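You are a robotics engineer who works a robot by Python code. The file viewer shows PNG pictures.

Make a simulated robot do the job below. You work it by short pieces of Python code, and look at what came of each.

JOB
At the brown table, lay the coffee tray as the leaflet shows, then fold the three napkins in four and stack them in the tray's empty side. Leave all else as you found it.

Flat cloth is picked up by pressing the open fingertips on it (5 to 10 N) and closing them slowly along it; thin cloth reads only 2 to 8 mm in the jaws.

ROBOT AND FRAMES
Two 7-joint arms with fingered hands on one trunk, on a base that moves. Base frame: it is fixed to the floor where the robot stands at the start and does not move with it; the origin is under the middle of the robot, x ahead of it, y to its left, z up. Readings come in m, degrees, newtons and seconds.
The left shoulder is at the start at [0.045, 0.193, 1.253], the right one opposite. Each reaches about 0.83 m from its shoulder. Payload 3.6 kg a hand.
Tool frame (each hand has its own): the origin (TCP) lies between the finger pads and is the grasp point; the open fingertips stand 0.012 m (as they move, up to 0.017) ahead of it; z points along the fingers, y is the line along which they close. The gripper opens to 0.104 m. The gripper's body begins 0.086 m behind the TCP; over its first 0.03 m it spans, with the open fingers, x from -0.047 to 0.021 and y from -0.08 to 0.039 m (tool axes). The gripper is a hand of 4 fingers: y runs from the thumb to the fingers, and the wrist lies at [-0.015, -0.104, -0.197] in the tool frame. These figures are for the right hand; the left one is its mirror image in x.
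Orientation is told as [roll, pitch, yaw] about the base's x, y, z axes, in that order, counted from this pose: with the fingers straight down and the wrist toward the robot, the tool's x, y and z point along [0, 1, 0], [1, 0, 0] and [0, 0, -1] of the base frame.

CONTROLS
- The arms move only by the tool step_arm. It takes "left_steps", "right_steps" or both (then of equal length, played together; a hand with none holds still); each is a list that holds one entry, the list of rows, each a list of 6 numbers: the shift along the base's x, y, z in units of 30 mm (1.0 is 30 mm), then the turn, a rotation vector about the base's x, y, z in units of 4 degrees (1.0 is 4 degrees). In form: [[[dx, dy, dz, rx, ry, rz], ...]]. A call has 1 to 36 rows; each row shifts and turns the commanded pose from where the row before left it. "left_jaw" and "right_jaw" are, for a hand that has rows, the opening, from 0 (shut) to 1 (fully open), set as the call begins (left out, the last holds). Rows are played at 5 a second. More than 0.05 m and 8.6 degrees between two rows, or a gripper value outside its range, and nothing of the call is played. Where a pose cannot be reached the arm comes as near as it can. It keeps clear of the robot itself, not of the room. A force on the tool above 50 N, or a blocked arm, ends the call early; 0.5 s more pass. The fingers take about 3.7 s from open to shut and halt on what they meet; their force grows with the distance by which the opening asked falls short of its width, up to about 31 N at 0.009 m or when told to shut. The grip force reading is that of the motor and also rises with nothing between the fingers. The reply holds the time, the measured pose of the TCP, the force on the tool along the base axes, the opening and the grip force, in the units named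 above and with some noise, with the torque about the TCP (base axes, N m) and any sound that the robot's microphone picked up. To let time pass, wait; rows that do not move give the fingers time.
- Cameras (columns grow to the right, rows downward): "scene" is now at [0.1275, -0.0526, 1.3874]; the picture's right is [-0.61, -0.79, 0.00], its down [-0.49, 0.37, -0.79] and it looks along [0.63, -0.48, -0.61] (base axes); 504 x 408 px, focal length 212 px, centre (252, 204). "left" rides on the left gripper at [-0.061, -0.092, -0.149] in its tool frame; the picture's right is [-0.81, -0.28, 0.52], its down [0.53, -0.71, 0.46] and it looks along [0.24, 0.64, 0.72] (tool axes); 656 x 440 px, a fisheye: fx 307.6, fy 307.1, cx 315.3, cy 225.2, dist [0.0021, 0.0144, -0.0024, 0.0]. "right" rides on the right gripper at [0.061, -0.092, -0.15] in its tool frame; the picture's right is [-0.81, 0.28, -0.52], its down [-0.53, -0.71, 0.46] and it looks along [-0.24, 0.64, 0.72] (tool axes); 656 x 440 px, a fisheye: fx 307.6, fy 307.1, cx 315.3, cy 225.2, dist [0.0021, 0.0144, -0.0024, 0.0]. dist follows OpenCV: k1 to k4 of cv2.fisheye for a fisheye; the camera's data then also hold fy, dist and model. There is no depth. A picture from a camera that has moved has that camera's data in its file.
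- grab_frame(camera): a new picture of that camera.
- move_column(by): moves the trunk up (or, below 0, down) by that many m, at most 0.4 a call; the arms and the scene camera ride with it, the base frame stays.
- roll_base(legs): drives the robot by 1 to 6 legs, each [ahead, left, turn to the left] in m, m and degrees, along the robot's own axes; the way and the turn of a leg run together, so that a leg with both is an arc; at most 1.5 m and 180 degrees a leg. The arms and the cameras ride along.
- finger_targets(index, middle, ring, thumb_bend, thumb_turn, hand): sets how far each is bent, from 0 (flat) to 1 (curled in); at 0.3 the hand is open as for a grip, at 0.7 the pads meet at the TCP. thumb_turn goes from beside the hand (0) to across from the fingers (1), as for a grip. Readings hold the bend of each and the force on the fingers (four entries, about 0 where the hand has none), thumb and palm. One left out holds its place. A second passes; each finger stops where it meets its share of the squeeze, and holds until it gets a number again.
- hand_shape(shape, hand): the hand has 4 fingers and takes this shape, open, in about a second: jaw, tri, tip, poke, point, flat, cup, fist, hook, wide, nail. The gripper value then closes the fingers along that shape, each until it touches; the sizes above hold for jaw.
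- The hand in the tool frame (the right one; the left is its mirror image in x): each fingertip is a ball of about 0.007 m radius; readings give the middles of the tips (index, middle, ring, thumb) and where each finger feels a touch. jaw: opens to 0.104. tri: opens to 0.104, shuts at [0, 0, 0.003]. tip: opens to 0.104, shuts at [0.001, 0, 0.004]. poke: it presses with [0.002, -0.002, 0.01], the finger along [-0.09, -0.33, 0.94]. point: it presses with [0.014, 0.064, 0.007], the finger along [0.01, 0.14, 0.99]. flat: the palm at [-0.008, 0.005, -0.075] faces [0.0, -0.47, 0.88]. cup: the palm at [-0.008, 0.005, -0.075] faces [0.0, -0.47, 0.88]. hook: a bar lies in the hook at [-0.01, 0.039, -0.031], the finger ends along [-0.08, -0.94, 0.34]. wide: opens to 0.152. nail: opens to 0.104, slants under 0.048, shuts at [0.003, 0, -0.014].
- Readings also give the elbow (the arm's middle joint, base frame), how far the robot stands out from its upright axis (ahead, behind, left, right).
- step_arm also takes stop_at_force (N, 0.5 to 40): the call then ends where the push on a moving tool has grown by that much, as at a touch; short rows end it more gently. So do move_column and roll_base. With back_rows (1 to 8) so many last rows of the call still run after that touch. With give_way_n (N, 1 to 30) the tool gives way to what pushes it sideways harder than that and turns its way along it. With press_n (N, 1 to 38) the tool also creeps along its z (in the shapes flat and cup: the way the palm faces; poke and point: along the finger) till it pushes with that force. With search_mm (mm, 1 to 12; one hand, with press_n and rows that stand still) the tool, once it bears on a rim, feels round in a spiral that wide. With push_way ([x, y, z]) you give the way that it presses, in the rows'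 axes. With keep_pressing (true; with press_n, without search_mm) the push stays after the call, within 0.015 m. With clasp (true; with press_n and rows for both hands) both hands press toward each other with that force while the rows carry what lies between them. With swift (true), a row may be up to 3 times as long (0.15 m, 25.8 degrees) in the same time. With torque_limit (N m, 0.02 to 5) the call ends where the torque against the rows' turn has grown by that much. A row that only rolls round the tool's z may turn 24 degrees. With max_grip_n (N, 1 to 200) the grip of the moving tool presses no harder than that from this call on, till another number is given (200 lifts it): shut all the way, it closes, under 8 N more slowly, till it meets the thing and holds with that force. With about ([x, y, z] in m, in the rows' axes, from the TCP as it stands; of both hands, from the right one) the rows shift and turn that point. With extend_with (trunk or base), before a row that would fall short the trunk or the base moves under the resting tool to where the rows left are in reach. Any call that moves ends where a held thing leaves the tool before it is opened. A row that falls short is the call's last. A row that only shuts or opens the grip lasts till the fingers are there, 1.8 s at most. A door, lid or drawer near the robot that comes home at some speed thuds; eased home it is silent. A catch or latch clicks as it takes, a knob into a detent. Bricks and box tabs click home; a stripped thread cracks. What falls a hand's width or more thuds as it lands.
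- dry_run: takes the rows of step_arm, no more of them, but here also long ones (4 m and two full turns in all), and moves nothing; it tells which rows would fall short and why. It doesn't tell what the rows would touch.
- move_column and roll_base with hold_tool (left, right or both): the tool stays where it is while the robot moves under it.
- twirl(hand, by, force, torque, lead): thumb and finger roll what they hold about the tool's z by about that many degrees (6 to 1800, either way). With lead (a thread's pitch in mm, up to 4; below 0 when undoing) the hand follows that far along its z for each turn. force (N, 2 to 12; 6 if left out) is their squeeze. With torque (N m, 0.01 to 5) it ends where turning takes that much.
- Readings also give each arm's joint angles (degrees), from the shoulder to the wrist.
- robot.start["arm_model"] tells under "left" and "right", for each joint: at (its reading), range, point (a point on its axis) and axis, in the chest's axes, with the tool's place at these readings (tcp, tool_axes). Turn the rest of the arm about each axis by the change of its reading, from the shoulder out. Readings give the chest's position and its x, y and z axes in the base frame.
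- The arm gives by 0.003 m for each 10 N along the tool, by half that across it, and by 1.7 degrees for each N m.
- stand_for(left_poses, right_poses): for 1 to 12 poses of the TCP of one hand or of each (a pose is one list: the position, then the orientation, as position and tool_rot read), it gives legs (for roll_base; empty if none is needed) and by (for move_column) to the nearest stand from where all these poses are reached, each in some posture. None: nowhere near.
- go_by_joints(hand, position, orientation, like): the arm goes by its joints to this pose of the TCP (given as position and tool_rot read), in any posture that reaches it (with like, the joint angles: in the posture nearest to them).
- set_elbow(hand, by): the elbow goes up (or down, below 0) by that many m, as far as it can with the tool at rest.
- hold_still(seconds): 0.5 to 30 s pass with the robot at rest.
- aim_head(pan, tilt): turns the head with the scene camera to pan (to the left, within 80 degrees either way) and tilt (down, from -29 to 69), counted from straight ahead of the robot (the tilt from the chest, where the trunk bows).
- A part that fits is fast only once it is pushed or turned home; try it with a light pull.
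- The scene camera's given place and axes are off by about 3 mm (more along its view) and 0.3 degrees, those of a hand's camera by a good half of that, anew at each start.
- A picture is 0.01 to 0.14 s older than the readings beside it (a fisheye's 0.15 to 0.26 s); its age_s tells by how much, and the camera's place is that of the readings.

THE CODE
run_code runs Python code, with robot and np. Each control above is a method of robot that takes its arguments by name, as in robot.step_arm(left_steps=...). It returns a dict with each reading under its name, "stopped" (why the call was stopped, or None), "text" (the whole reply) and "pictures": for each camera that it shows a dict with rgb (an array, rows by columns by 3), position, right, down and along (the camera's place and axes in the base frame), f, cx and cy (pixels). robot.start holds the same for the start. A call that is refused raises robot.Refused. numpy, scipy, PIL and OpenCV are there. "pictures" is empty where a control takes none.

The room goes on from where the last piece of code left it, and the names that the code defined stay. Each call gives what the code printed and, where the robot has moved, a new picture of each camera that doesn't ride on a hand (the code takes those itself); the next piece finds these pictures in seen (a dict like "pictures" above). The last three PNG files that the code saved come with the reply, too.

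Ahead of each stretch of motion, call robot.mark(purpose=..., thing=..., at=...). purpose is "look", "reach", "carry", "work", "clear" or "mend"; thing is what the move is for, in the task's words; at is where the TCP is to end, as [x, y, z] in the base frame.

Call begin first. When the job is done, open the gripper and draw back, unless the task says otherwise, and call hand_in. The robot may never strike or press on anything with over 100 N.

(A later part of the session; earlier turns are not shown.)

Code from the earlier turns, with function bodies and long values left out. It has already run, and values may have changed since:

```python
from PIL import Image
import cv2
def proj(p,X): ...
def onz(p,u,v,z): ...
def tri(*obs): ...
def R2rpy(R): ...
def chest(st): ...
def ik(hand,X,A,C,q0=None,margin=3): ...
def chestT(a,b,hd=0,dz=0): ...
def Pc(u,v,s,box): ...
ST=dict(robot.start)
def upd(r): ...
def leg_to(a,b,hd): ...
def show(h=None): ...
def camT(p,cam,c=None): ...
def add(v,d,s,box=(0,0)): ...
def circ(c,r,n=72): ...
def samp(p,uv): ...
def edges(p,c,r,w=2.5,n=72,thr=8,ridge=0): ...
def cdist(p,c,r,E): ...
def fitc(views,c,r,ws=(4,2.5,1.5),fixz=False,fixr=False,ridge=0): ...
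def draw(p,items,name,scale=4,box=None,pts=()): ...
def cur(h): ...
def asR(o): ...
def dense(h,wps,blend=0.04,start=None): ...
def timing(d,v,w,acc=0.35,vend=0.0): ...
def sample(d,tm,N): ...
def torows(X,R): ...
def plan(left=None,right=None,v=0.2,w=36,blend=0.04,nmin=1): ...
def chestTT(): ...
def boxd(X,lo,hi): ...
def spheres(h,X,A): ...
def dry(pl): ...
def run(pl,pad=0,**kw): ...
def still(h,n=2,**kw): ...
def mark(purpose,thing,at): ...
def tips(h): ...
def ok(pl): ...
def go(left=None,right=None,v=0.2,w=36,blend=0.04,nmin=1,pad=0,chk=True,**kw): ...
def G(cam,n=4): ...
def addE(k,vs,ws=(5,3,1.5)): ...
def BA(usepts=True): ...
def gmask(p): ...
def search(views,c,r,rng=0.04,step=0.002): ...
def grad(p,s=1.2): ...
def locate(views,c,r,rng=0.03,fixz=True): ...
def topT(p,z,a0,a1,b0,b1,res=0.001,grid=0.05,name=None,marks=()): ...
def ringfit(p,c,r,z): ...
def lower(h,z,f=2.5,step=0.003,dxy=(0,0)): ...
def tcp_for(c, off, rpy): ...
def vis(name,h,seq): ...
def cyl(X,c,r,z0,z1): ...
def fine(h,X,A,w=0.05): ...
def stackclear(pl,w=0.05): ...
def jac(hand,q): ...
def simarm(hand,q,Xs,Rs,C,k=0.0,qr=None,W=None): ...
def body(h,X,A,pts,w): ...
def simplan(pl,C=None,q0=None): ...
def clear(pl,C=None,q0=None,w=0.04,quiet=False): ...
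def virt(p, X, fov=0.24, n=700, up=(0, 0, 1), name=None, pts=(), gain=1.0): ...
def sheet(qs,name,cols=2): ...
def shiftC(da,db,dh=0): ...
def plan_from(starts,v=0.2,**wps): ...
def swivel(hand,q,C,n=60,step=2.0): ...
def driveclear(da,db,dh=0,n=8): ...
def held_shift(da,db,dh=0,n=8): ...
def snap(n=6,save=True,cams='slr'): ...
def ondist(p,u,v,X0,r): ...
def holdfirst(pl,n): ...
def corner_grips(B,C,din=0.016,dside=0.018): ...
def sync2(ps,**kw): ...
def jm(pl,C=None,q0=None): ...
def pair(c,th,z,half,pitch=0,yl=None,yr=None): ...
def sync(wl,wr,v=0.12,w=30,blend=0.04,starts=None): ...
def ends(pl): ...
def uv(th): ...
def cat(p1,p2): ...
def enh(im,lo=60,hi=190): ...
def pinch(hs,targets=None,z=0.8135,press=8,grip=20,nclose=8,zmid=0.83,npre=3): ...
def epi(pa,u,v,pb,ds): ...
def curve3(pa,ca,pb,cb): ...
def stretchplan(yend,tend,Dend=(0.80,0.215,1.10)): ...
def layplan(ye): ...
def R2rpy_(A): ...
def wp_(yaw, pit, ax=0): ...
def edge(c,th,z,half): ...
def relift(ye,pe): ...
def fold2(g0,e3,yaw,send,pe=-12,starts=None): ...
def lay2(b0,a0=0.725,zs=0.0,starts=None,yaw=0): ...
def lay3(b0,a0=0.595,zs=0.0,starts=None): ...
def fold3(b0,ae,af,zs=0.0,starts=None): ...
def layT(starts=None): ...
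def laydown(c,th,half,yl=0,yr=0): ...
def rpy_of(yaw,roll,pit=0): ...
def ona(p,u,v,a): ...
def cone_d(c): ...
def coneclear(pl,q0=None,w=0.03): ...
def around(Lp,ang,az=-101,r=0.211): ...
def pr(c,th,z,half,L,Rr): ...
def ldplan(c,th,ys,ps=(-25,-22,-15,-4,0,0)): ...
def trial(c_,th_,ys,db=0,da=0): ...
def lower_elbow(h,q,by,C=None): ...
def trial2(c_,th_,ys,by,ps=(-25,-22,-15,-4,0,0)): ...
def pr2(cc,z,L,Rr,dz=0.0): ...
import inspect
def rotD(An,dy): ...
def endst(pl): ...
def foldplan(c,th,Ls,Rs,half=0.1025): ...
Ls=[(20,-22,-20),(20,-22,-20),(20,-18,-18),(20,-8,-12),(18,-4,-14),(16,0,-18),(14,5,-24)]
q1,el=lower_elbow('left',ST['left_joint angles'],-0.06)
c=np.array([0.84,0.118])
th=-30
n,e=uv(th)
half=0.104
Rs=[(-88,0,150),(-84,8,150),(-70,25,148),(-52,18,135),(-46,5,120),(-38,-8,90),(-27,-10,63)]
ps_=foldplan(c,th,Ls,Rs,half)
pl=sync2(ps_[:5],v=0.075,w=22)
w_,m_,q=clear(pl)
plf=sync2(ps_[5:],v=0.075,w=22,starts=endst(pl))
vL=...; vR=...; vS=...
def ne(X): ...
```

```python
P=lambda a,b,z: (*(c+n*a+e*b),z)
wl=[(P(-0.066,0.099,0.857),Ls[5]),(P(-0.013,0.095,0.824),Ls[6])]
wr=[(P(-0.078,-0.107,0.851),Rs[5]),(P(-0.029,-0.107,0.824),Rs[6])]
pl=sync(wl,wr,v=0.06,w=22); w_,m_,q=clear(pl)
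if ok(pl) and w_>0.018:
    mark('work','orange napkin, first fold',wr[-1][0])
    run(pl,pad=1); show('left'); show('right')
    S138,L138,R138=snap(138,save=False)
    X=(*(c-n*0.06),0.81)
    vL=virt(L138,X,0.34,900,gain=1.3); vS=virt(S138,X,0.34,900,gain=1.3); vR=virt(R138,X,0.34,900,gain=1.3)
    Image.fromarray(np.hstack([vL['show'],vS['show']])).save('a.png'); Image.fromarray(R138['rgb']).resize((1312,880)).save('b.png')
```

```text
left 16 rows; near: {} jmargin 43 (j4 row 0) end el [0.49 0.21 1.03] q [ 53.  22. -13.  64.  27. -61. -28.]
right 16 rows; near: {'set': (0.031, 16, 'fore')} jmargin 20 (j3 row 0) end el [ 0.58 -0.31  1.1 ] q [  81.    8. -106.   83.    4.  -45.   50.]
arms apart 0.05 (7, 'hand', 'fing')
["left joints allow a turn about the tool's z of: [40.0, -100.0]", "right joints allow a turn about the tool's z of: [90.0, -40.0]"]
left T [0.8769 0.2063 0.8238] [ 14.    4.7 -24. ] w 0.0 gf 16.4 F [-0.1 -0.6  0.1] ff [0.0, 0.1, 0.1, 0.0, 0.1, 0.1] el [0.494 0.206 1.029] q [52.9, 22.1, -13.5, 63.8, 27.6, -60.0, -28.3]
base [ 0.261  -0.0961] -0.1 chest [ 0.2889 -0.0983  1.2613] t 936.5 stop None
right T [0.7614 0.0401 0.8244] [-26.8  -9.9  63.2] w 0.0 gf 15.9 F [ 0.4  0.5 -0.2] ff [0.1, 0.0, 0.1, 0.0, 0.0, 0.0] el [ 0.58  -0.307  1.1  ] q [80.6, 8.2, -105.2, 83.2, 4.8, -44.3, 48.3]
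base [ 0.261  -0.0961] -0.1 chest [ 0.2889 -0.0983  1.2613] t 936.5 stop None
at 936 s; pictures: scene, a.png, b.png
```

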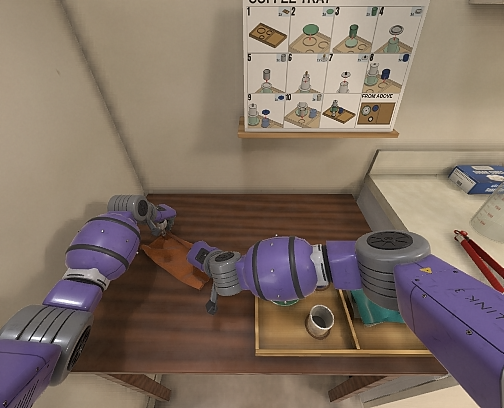

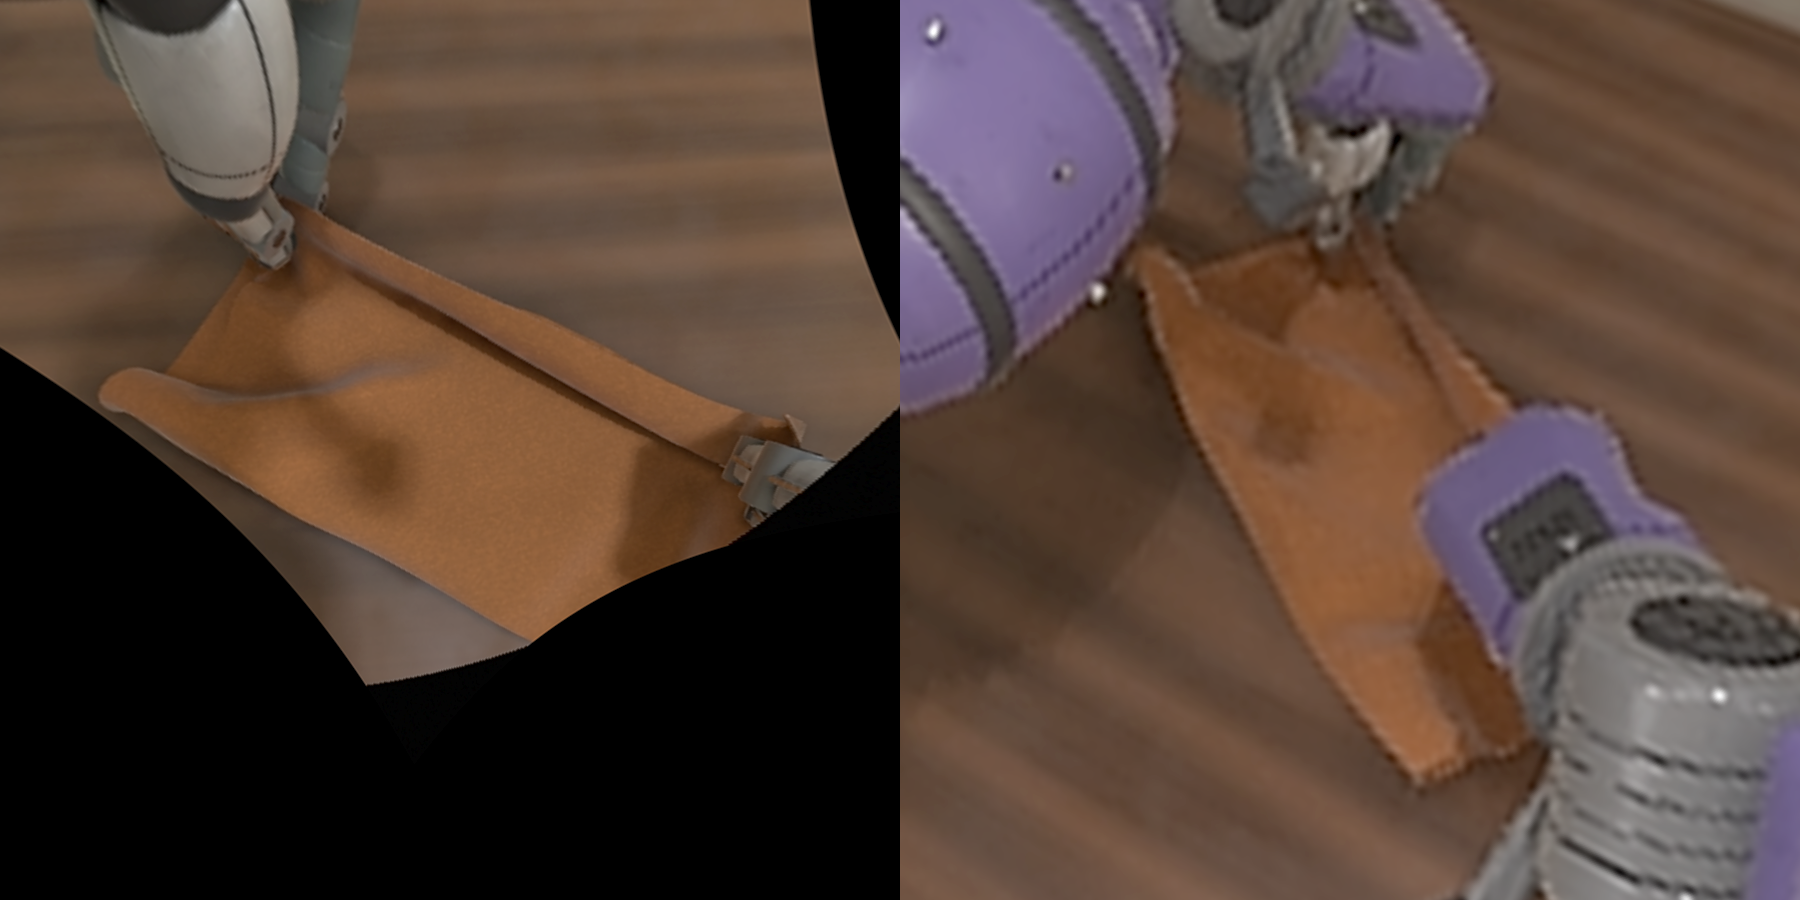

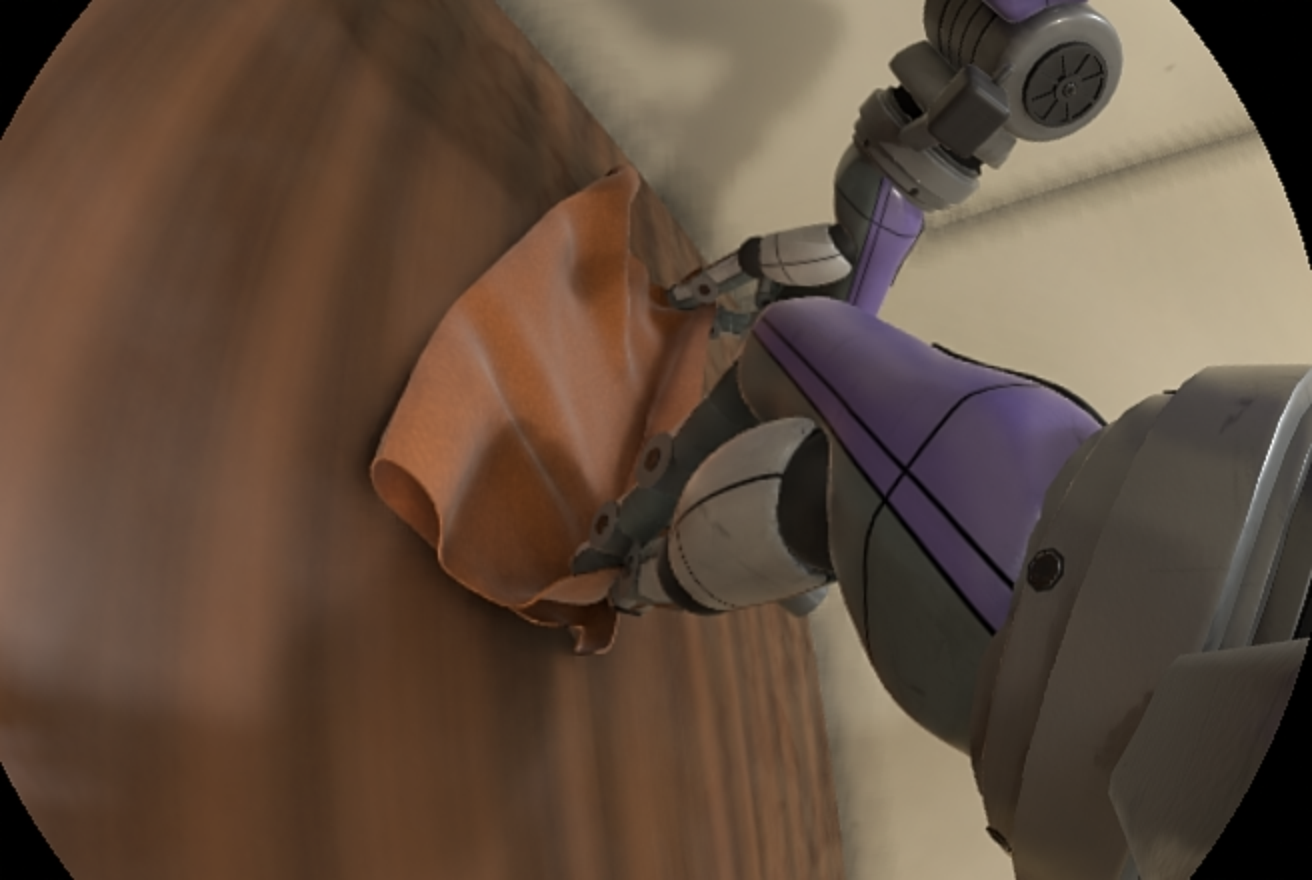

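```python
print('S fold',[ne(onz(vS,u,v,0.81))[:2].round(3).tolist() for u,v in [(245,300),(280,420),(340,540),(420,670),(520,780),(580,760),(630,745),(295,280),(410,235)]])
print('L fold',[ne(onz(vL,u,v,0.81))[:2].round(3).tolist() for u,v in [(105,405),(200,455),(300,520),(400,570),(525,640),(170,370),(245,270)]])
X,r_=tri((vL,135,370),(vS,250,245)); print('loop top',ne(X),r_)
X,r_=tri((vL,135,370),(R138,632/2,172/2)); print('loop top',ne(X),r_)
X,r_=tri((vS,520,780),(R138,373/2,468/2)); print('right fold',ne(X),r_)
X,r_=tri((vL,288,197),(R138,714/2,305/2)); print('top hem at left',ne(X),r_)
print('R C',ne(onz(R138,605/2,652/2,0.81)),ne(onz(vL,790,416,0.83)))
T=topT(S138,0.81,0.62,0.95,-0.02,0.33,0.0004,0.05,'a.png') if False else None
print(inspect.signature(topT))
a1=virt(L138,P(-0.08,0.11,0.82),0.16,900,gain=1.4); a2=virt(R138,P(-0.08,0.11,0.82),0.16,900,gain=1.4)
Image.fromarray(np.hstack([a1['show'],a2['show']])).save('a.png')
```

```text
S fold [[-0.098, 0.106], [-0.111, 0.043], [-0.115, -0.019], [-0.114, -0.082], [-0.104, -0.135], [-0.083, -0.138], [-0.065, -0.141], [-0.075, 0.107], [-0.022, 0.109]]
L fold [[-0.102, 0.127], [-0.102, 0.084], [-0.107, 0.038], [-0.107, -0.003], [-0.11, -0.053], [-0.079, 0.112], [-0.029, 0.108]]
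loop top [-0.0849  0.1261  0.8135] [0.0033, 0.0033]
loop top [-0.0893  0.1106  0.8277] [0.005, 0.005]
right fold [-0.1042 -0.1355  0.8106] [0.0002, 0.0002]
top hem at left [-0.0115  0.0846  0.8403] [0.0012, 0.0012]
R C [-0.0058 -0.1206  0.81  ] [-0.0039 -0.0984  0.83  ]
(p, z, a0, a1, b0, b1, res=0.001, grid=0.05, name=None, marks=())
at 936 s; pictures: a.png
```

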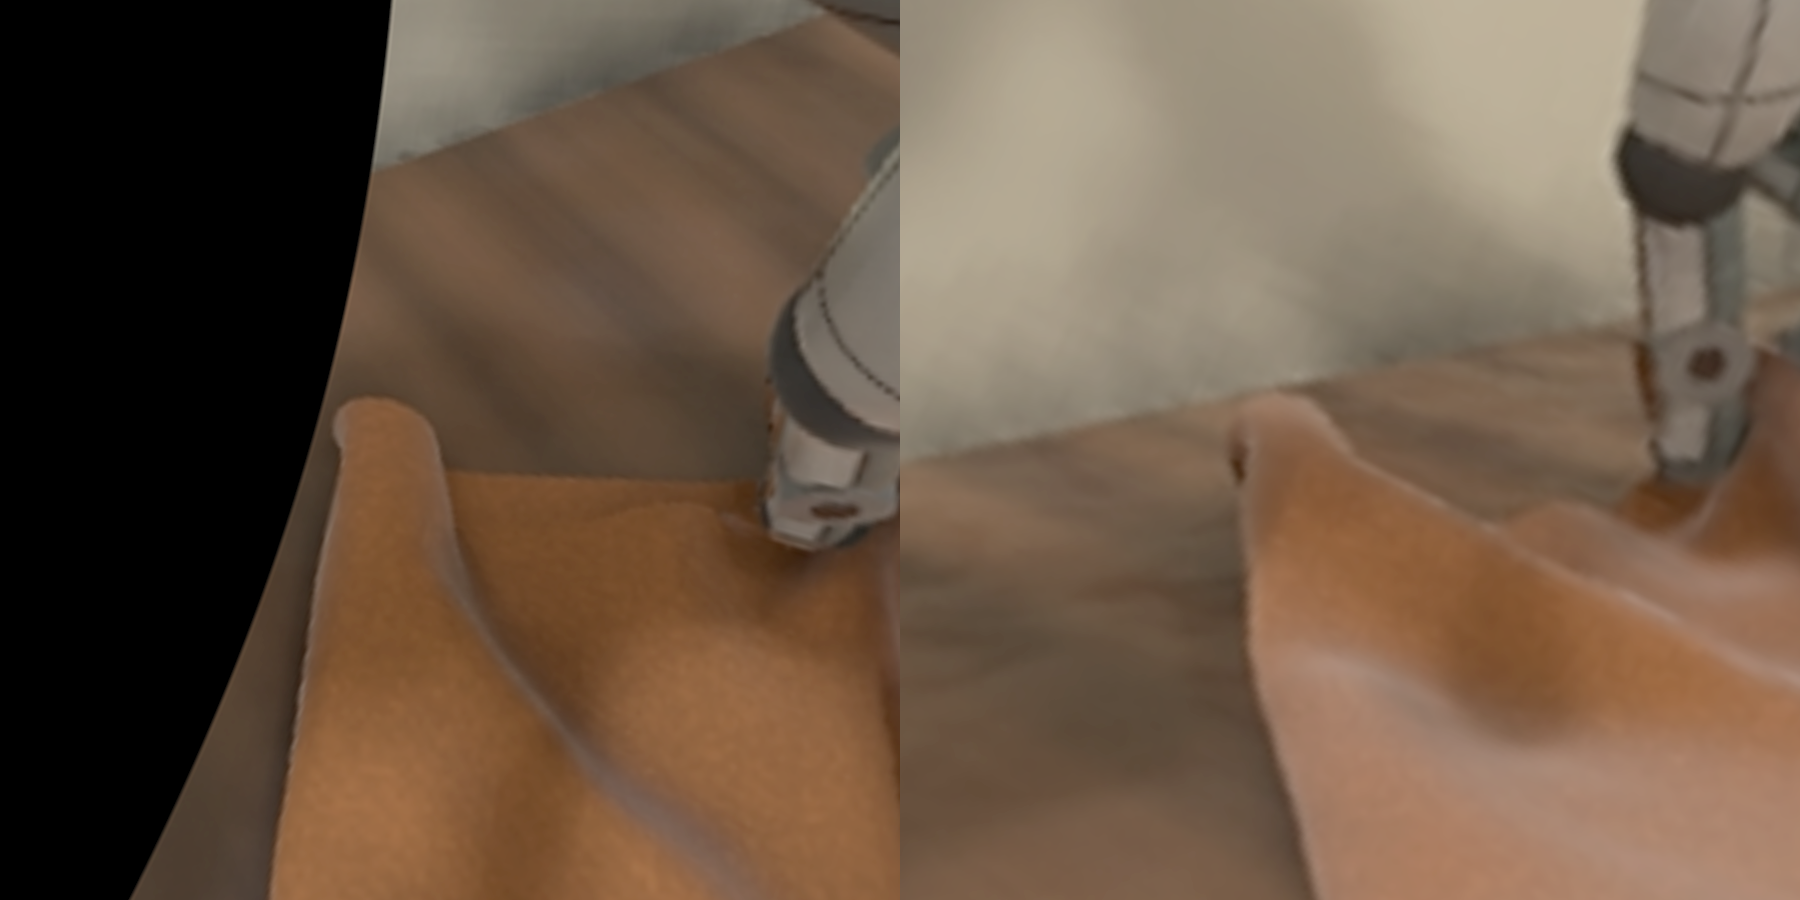

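```python
mark('clear','orange napkin, first fold',P(-0.03,-0.12,0.875))
still('both',4,left_jaw=0.28,right_jaw=0.28)
wl=[(P(-0.004,0.095,0.838),None),(P(-0.004,0.097,0.865),(8,0,-22))]
wr=[(P(-0.029,-0.115,0.838),None),(P(-0.036,-0.118,0.875),(-18,-6,62))]
pl=sync(wl,wr,v=0.06,w=22,blend=0.02); w_,m_,q=clear(pl)
run(pl,pad=1); show('left'); show('right')
S139,L139,R139=snap(139,save=False)
X=(*(c-n*0.06),0.81)
vL=virt(L139,X,0.34,900,gain=1.3); vS=virt(S139,X,0.34,900,gain=1.3); vR=virt(R139,X,0.34,900,gain=1.3)
Image.fromarray(np.hstack([vL['show'],vS['show']])).save('a.png'); Image.fromarray(R139['rgb']).resize((1312,880)).save('b.png')
```

```text
['left_mean force: [0.02, -0.21, -0.15]', 'right_mean force: [0.29, -0.05, -0.2]', "left joints allow a turn about the tool's z of: [40.0, -100.0]", "right joints allow a turn about the tool's z of: [90.0, -40.0]"] None
left 7 rows; near: {} jmargin 45 (j2 row 2) end el [0.5  0.21 1.03] q [ 54.  23.  -9.  67.  33. -64. -27.]
right 7 rows; near: {'set': (0.031, 0, 'fore')} jmargin 31 (j2 row 0) end el [ 0.6  -0.32  1.15] q [  90.   11. -105.   91.   26.  -45.   42.]
["left joints allow a turn about the tool's z of: [40.0, -120.0]", "right joints allow a turn about the tool's z of: [100.0, -20.0]"]
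left T [0.8849 0.2045 0.8652] [  7.9   0.  -22. ] w 0.0302 gf 0.0 F [ 0.4 -0.1  0. ] ff [0.0, 0.0, 0.0, 0.0, 0.0, 0.1] el [0.496 0.215 1.035] q [53.9, 23.4, -9.2, 67.5, 33.6, -63.9, -27.0]
base [ 0.261  -0.0961] -0.1 chest [ 0.2891 -0.0985  1.2609] t 940.0 stop None
right T [0.7499 0.0338 0.8746] [-18.2  -6.1  61.9] w 0.0299 gf 0.1 F [ 0.4 -0.1  0. ] ff [0.0, 0.0, 0.0, 0.1, 0.0, 0.1] el [ 0.602 -0.323  1.15 ] q [90.8, 11.1, -105.2, 91.4, 25.9, -45.4, 43.4]
base [ 0.261  -0.0961] -0.1 chest [ 0.2891 -0.0985  1.2609] t 940.0 stop None
at 940 s; pictures: scene, a.png, b.png
```

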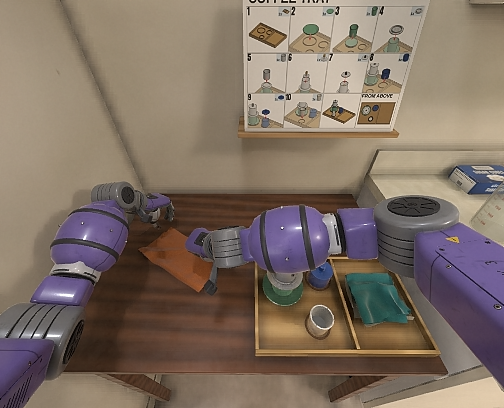

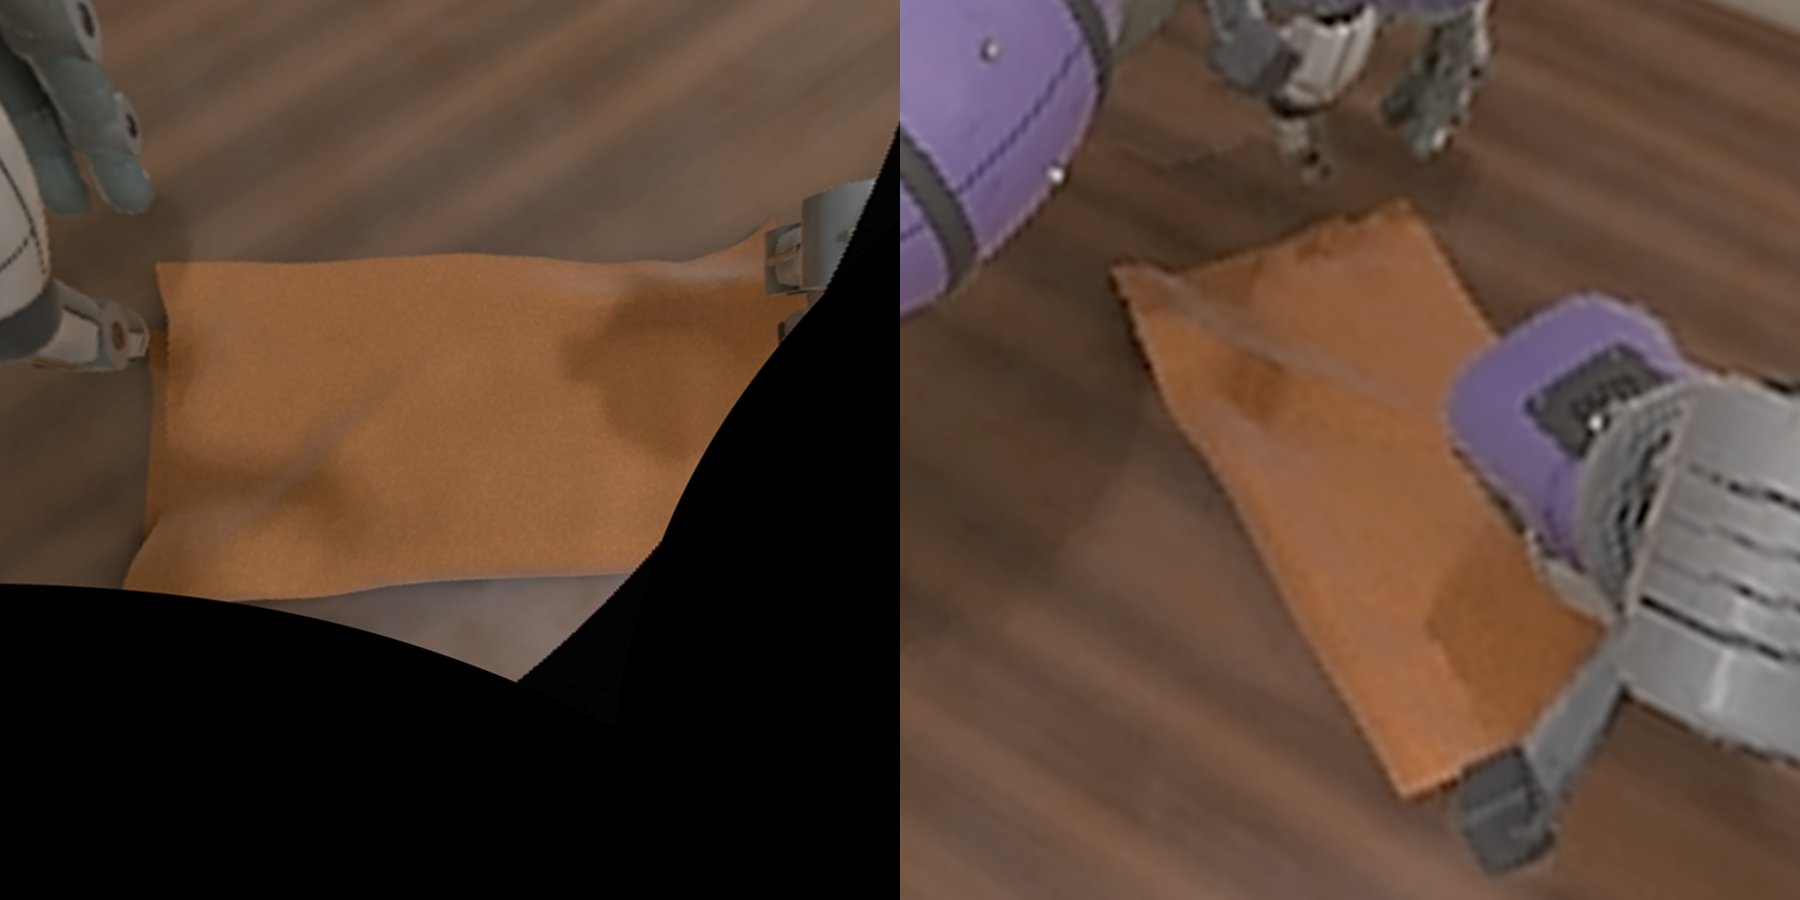

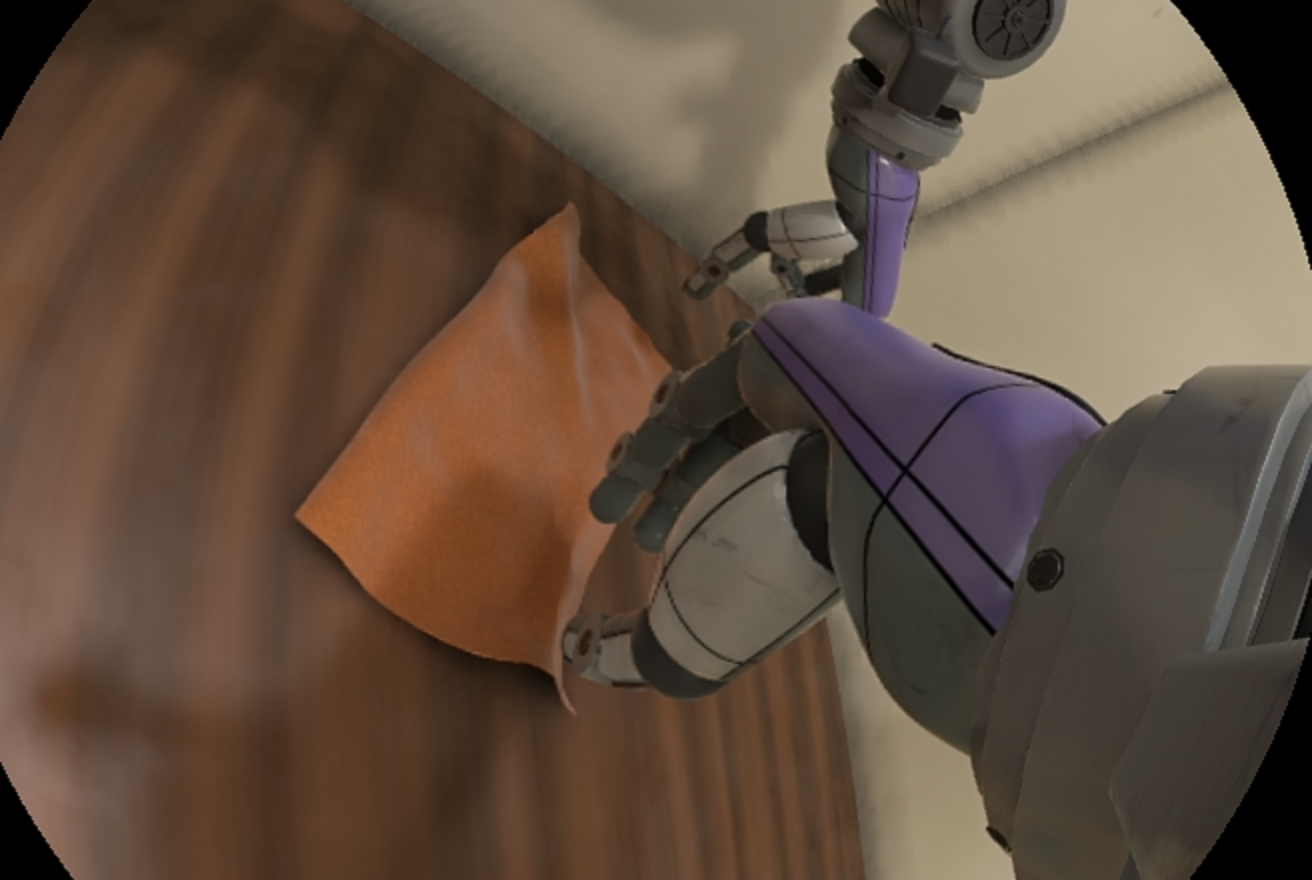

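```python
for nm,obs in [('D',[(vL,158,263),(vS,507,203)]),('A',[(vL,773,220),(R139,575/2,713/2)]),('fold R',[(vS,508,798),(R139,297/2,516/2)]),('fold L',[(vS,215,268),(R139,571/2,203/2)]),('lowB',[(vL,150,332),(vS,420,225)])]:
    X,r_=tri(*obs); print(nm,X.round(4),r_,ne(X))
print('L top',[ne(onz(vL,u,v,0.808))[:2].round(3).tolist() for u,v in [(158,263),(300,262),(460,254),(600,263),(700,258)]])
print('L fold',[ne(onz(vL,u,v,0.808))[:2].round(3).tolist() for u,v in [(230,602),(330,596),(420,582),(630,574)]])
print('S fold',[ne(onz(vS,u,v,0.808))[:2].round(3).tolist() for u,v in [(215,270),(280,430),(330,500),(420,650),(508,798)]])
print('R side',[ne(onz(R139,u/2,v/2,0.808))[:2].round(3).tolist() for u,v in [(297,516),(370,595),(470,655),(550,672)]])
a1=virt(L139,P(-0.04,0.11,0.81),0.16,900,gain=1.5); a2=virt(R139,P(-0.03,-0.12,0.81),0.16,900,gain=1.5)
Image.fromarray(np.hstack([a1['show'],a2['show']])).save('a.png')
```

```text
D [0.9201 0.2031 0.8022] [0.0004, 0.0004] [0.0268 0.1138 0.8022]
A [ 0.7914 -0.0084  0.8124] [0.0003, 0.0003] [ 0.0211 -0.1338  0.8124]
fold R [0.6757 0.0538 0.8089] [0.001, 0.001] [-0.1102 -0.1377  0.8089]
fold L [0.8069 0.2708 0.8238] [0.0003, 0.0003] [-0.1051  0.1158  0.8238]
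lowB [0.8865 0.2204 0.811 ] [0.005, 0.005] [-0.0109  0.1119  0.811 ]
L top [[0.024, 0.111], [0.02, 0.054], [0.019, -0.01], [0.011, -0.065], [0.01, -0.106]]
L fold [[-0.11, 0.085], [-0.111, 0.048], [-0.108, 0.015], [-0.111, -0.063]]
S fold [[-0.101, 0.129], [-0.112, 0.04], [-0.11, 0.001], [-0.11, -0.073], [-0.11, -0.138]]
R side [[-0.11, -0.136], [-0.075, -0.141], [-0.032, -0.137], [0.006, -0.122]]
at 940 s; pictures: a.png
```

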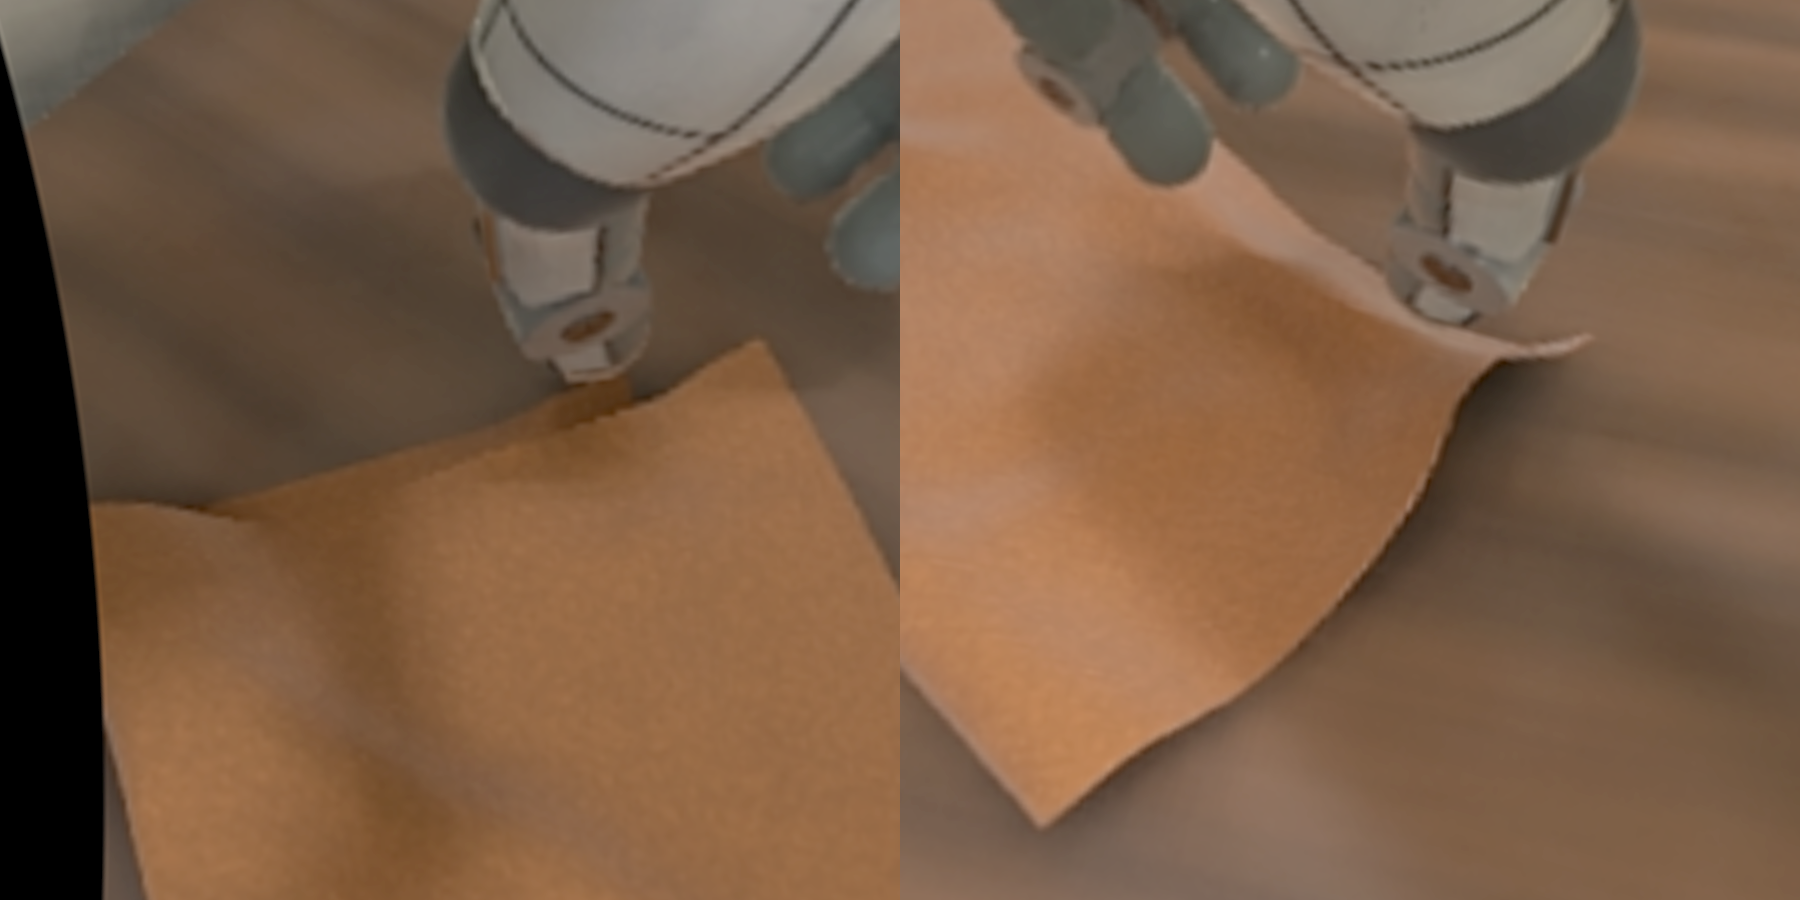

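```python
gl=P(0.011,0.096,0.84); gr=P(0.008,-0.116,0.84)
wl=[(P(0.006,0.097,0.862),(2,0,-27)),(gl,(0,0,-30))]
wr=[(P(-0.005,-0.118,0.872),(-4,0,-5)),(gr,(0,0,-28))]
pl=sync(wl,wr,v=0.07,w=30,blend=0.02); w_,m_,q=clear(pl); print(ok(pl))
pl_=sync([(P(0.011,0.096,0.8135),None),(P(-0.035,0.095,0.925),(0,-12,-26)),(P(-0.085,0.095,0.945),(0,-12,-22)),(P(-0.13,0.095,0.908),(0,-5,-20)),(P(-0.115,0.095,0.88),(0,-2,-20)),(P(-0.02,0.095,0.823),(0,8,-28))],
         [(P(0.008,-0.116,0.8135),None),(P(-0.035,-0.115,0.925),(0,-12,-22)),(P(-0.085,-0.115,0.945),(0,-12,-18)),(P(-0.13,-0.115,0.908),(0,-5,-18)),(P(-0.115,-0.115,0.88),(0,-2,-18)),(P(-0.02,-0.115,0.823),(0,8,-24))],starts=endst(pl))
clear(pl_,q0=q)
```

```text
left 17 rows; near: {} jmargin 43 (j4 row 17) end el [0.53 0.2  1.07] q [ 63.  21.  -8.  45.  46. -62. -46.]
right 17 rows; near: {} jmargin 13 (j2 row 17) end el [ 0.56 -0.2   1.09] q [ 76. -10. -85.  57.  20. -87. 100.]
arms apart 0.03 (17, 'hand', 'hand')
True
left 19 rows; near: {'lwall': (-0.004, 12, 'hand')} jmargin 41 (j4 row 2) end el [0.53 0.21 1.06] q [ 62.  22. -11.  47.  42. -66. -40.]
right 19 rows; near: {} jmargin 5 (j6 row 10) end el [ 0.56 -0.21  1.09] q [ 75. -10. -83.  57.  25. -84.  95.]
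arms apart 0.03 (0, 'hand', 'hand')
at 940 s; pictures: scene
```

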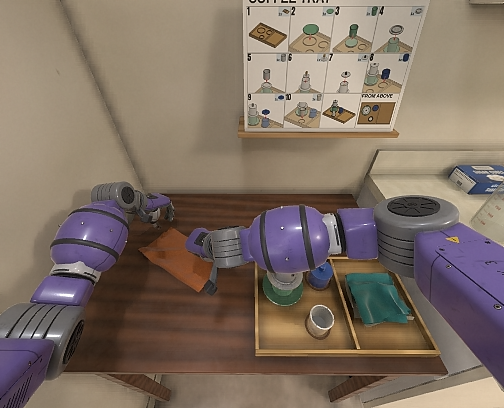

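```python
gl=P(0.011,0.096,0.838); gr=P(0.008,-0.114,0.838)
wl=[(P(0.006,0.097,0.862),(2,0,-26)),(gl,(0,0,-28))]
wr=[(P(-0.005,-0.116,0.872),(-4,0,2)),(gr,(0,0,-18))]
pl=sync(wl,wr,v=0.07,w=30,blend=0.02); w_,m_,q=clear(pl)
pl_=sync([(P(0.011,0.096,0.8135),None),(P(-0.035,0.095,0.925),(3,-8,-22)),(P(-0.085,0.095,0.945),(6,-8,-14)),(P(-0.125,0.093,0.908),(8,-3,-9)),(P(-0.112,0.093,0.88),(8,0,-11)),(P(-0.02,0.095,0.823),(2,8,-26))],
         [(P(0.008,-0.114,0.8135),None),(P(-0.035,-0.115,0.925),(0,-6,-14)),(P(-0.085,-0.115,0.945),(0,-4,-8)),(P(-0.125,-0.115,0.908),(0,0,-5)),(P(-0.112,-0.115,0.88),(0,2,-6)),(P(-0.02,-0.115,0.823),(0,8,-16))],starts=endst(pl))
w2,m2,_=clear(pl_,q0=q)
if ok(pl) and min(w_,w2)>0.015 and min(m_,m2)>0.015:
    mark('mend','orange napkin, overhanging upper corners',gr)
    run(pl,pad=1); show('left'); show('right')
    S140,L140,R140=snap(140,save=False)
    a1=virt(L140,P(0.0,0.09,0.81),0.16,900,gain=1.5); a2=virt(R140,P(0.0,-0.11,0.81),0.16,900,gain=1.5)
    Image.fromarray(np.hstack([a1['show'],a2['show']])).save('a.png')
```

```text
left 16 rows; near: {} jmargin 44 (j2 row 16) end el [0.53 0.2  1.06] q [ 62.  21.  -8.  47.  45. -61. -43.]
right 16 rows; near: {} jmargin 16 (j2 row 16) end el [ 0.57 -0.23  1.09] q [ 77.  -7. -87.  62.  21. -82.  94.]
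arms apart 0.044 (16, 'hand', 'hand')
left 18 rows; near: {} jmargin 41 (j6 row 11) end el [0.52 0.21 1.05] q [ 60.  23. -11.  51.  39. -66. -36.]
right 18 rows; near: {} jmargin 14 (j6 row 9) end el [ 0.57 -0.22  1.09] q [ 76.  -7. -85.  61.  27. -81.  90.]
arms apart 0.025 (12, 'fore', 'hand')
["left joints allow a turn about the tool's z of: [10.0, -40.0]", "right joints allow a turn about the tool's z of: [30.0, -80.0]"]
left T [0.898  0.1949 0.8377] [  0.1   0.  -27.8] w 0.0302 gf 0.0 F [ 0.3  0.2 -0.1] ff [0.1, 0.0, 0.0, 0.0, 0.0, 0.1] el [0.529 0.203 1.061] q [62.3, 21.0, -8.3, 46.9, 44.8, -61.2, -42.6]
base [ 0.261  -0.0961] -0.1 chest [ 0.2892 -0.0985  1.2608] t 943.6 stop None
right T [0.7895 0.0156 0.8387] [  0.3   0.  -18. ] w 0.0299 gf 0.1 F [ 0.2 -0.   0.1] ff [0.0, 0.1, 0.0, 0.0, 0.0, 0.0] el [ 0.571 -0.227  1.094] q [77.2, -6.4, -87.3, 62.9, 21.5, -82.3, 94.7]
base [ 0.261  -0.0961] -0.1 chest [ 0.2892 -0.0985  1.2608] t 943.6 stop None
at 944 s; pictures: scene, a.png
```

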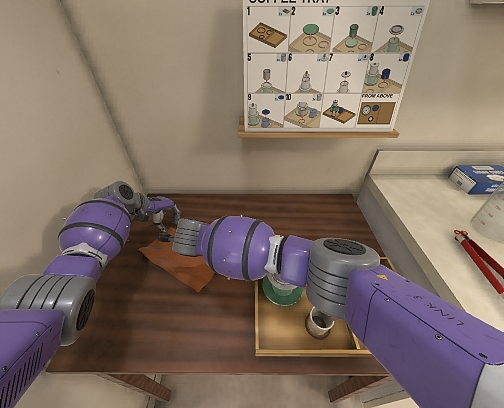

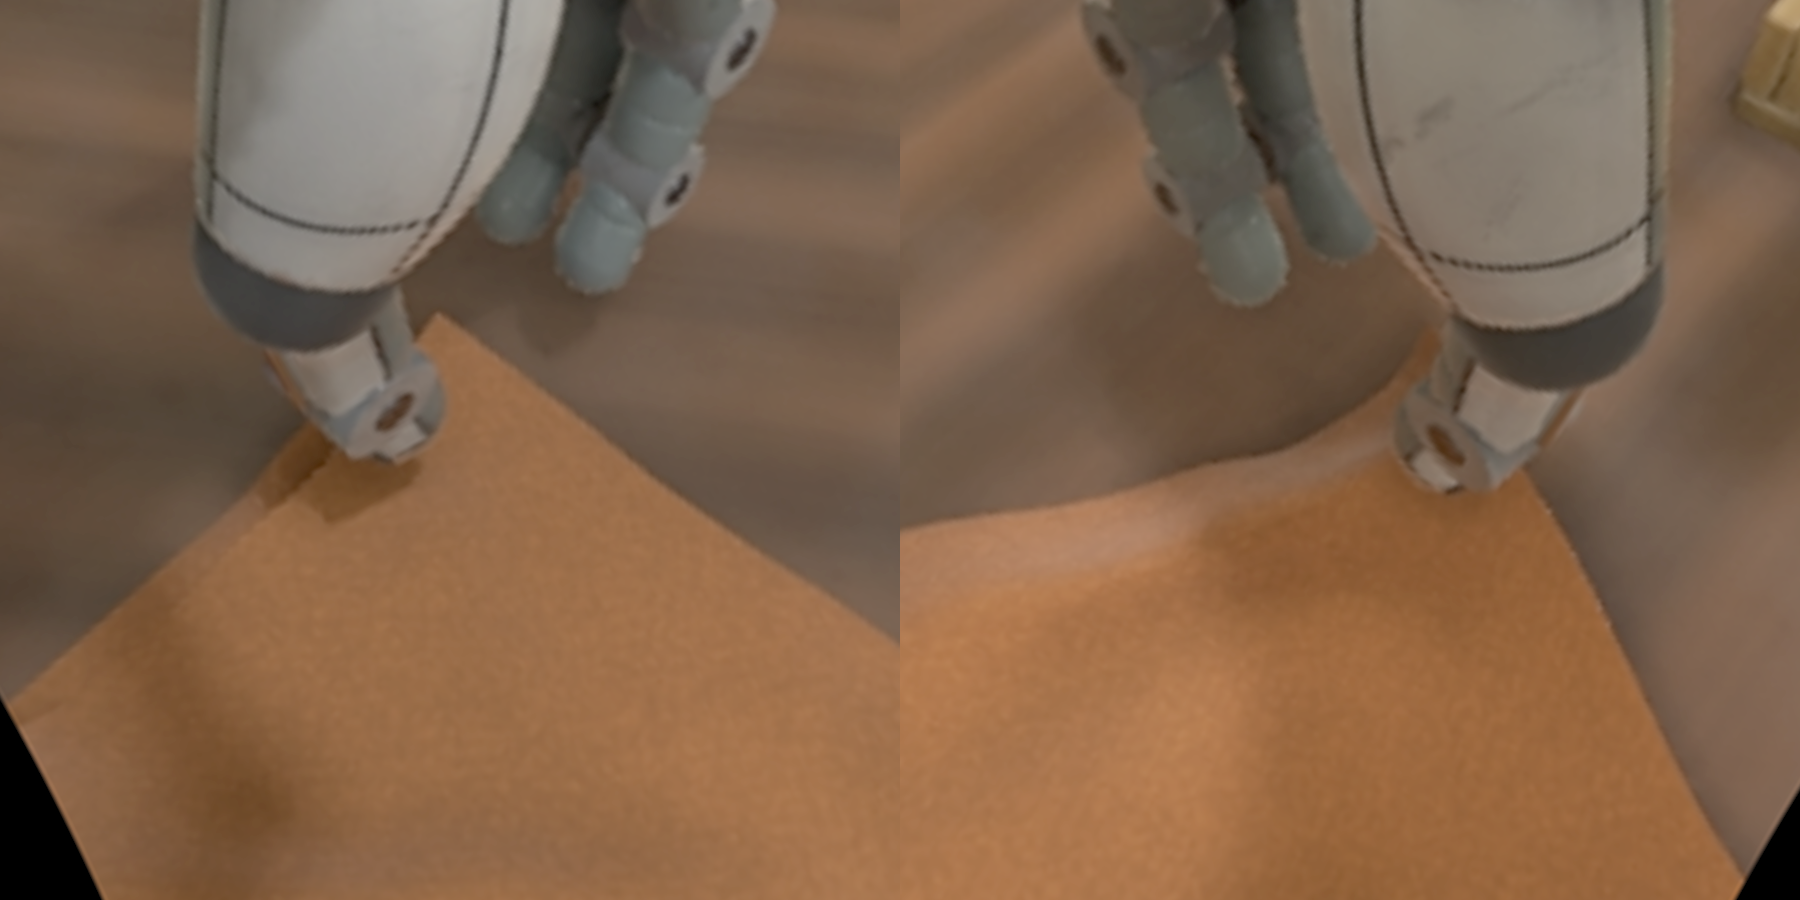

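```python
i1=a1['show'].copy(); i2=a2['show'].copy()
for h,im,v in (('left',i1,a1),('right',i2,a2)):
    T=tips(h)
    for k in (0,1,3):
        X=T[k].copy(); X[2]=0.804; u=proj(v,X); cv2.drawMarker(im,(int(u[0]),int(u[1])),(255,255,0),0,16,2); print(h,k,ne(T[k]))
Image.fromarray(np.hstack([i1,i2])).save('a.png')
print([ne(onz(a2,u,v,0.806))[:2].round(3).tolist() for u,v in [(0,525),(200,493),(380,447),(480,390),(535,325),(630,480),(700,600)]])
print([ne(onz(a1,u,v,0.803))[:2].round(3).tolist() for u,v in [(438,313),(600,437),(800,575),(260,485),(310,420)]])
```

```text
left 0 [0.0335 0.0873 0.833 ]
left 1 [0.0336 0.106  0.8346]
left 3 [-0.0112  0.0949  0.8347]
right 0 [ 0.0266 -0.1     0.8352]
right 1 [ 0.0303 -0.1182  0.835 ]
right 3 [-0.0146 -0.1192  0.8357]
[[0.016, -0.032], [0.01, -0.066], [0.007, -0.099], [0.012, -0.121], [0.022, -0.136], [-0.015, -0.139], [-0.04, -0.14]]
[[0.026, 0.114], [0.023, 0.072], [0.022, 0.029], [-0.024, 0.115], [-0.008, 0.117]]
at 944 s; pictures: a.png
```

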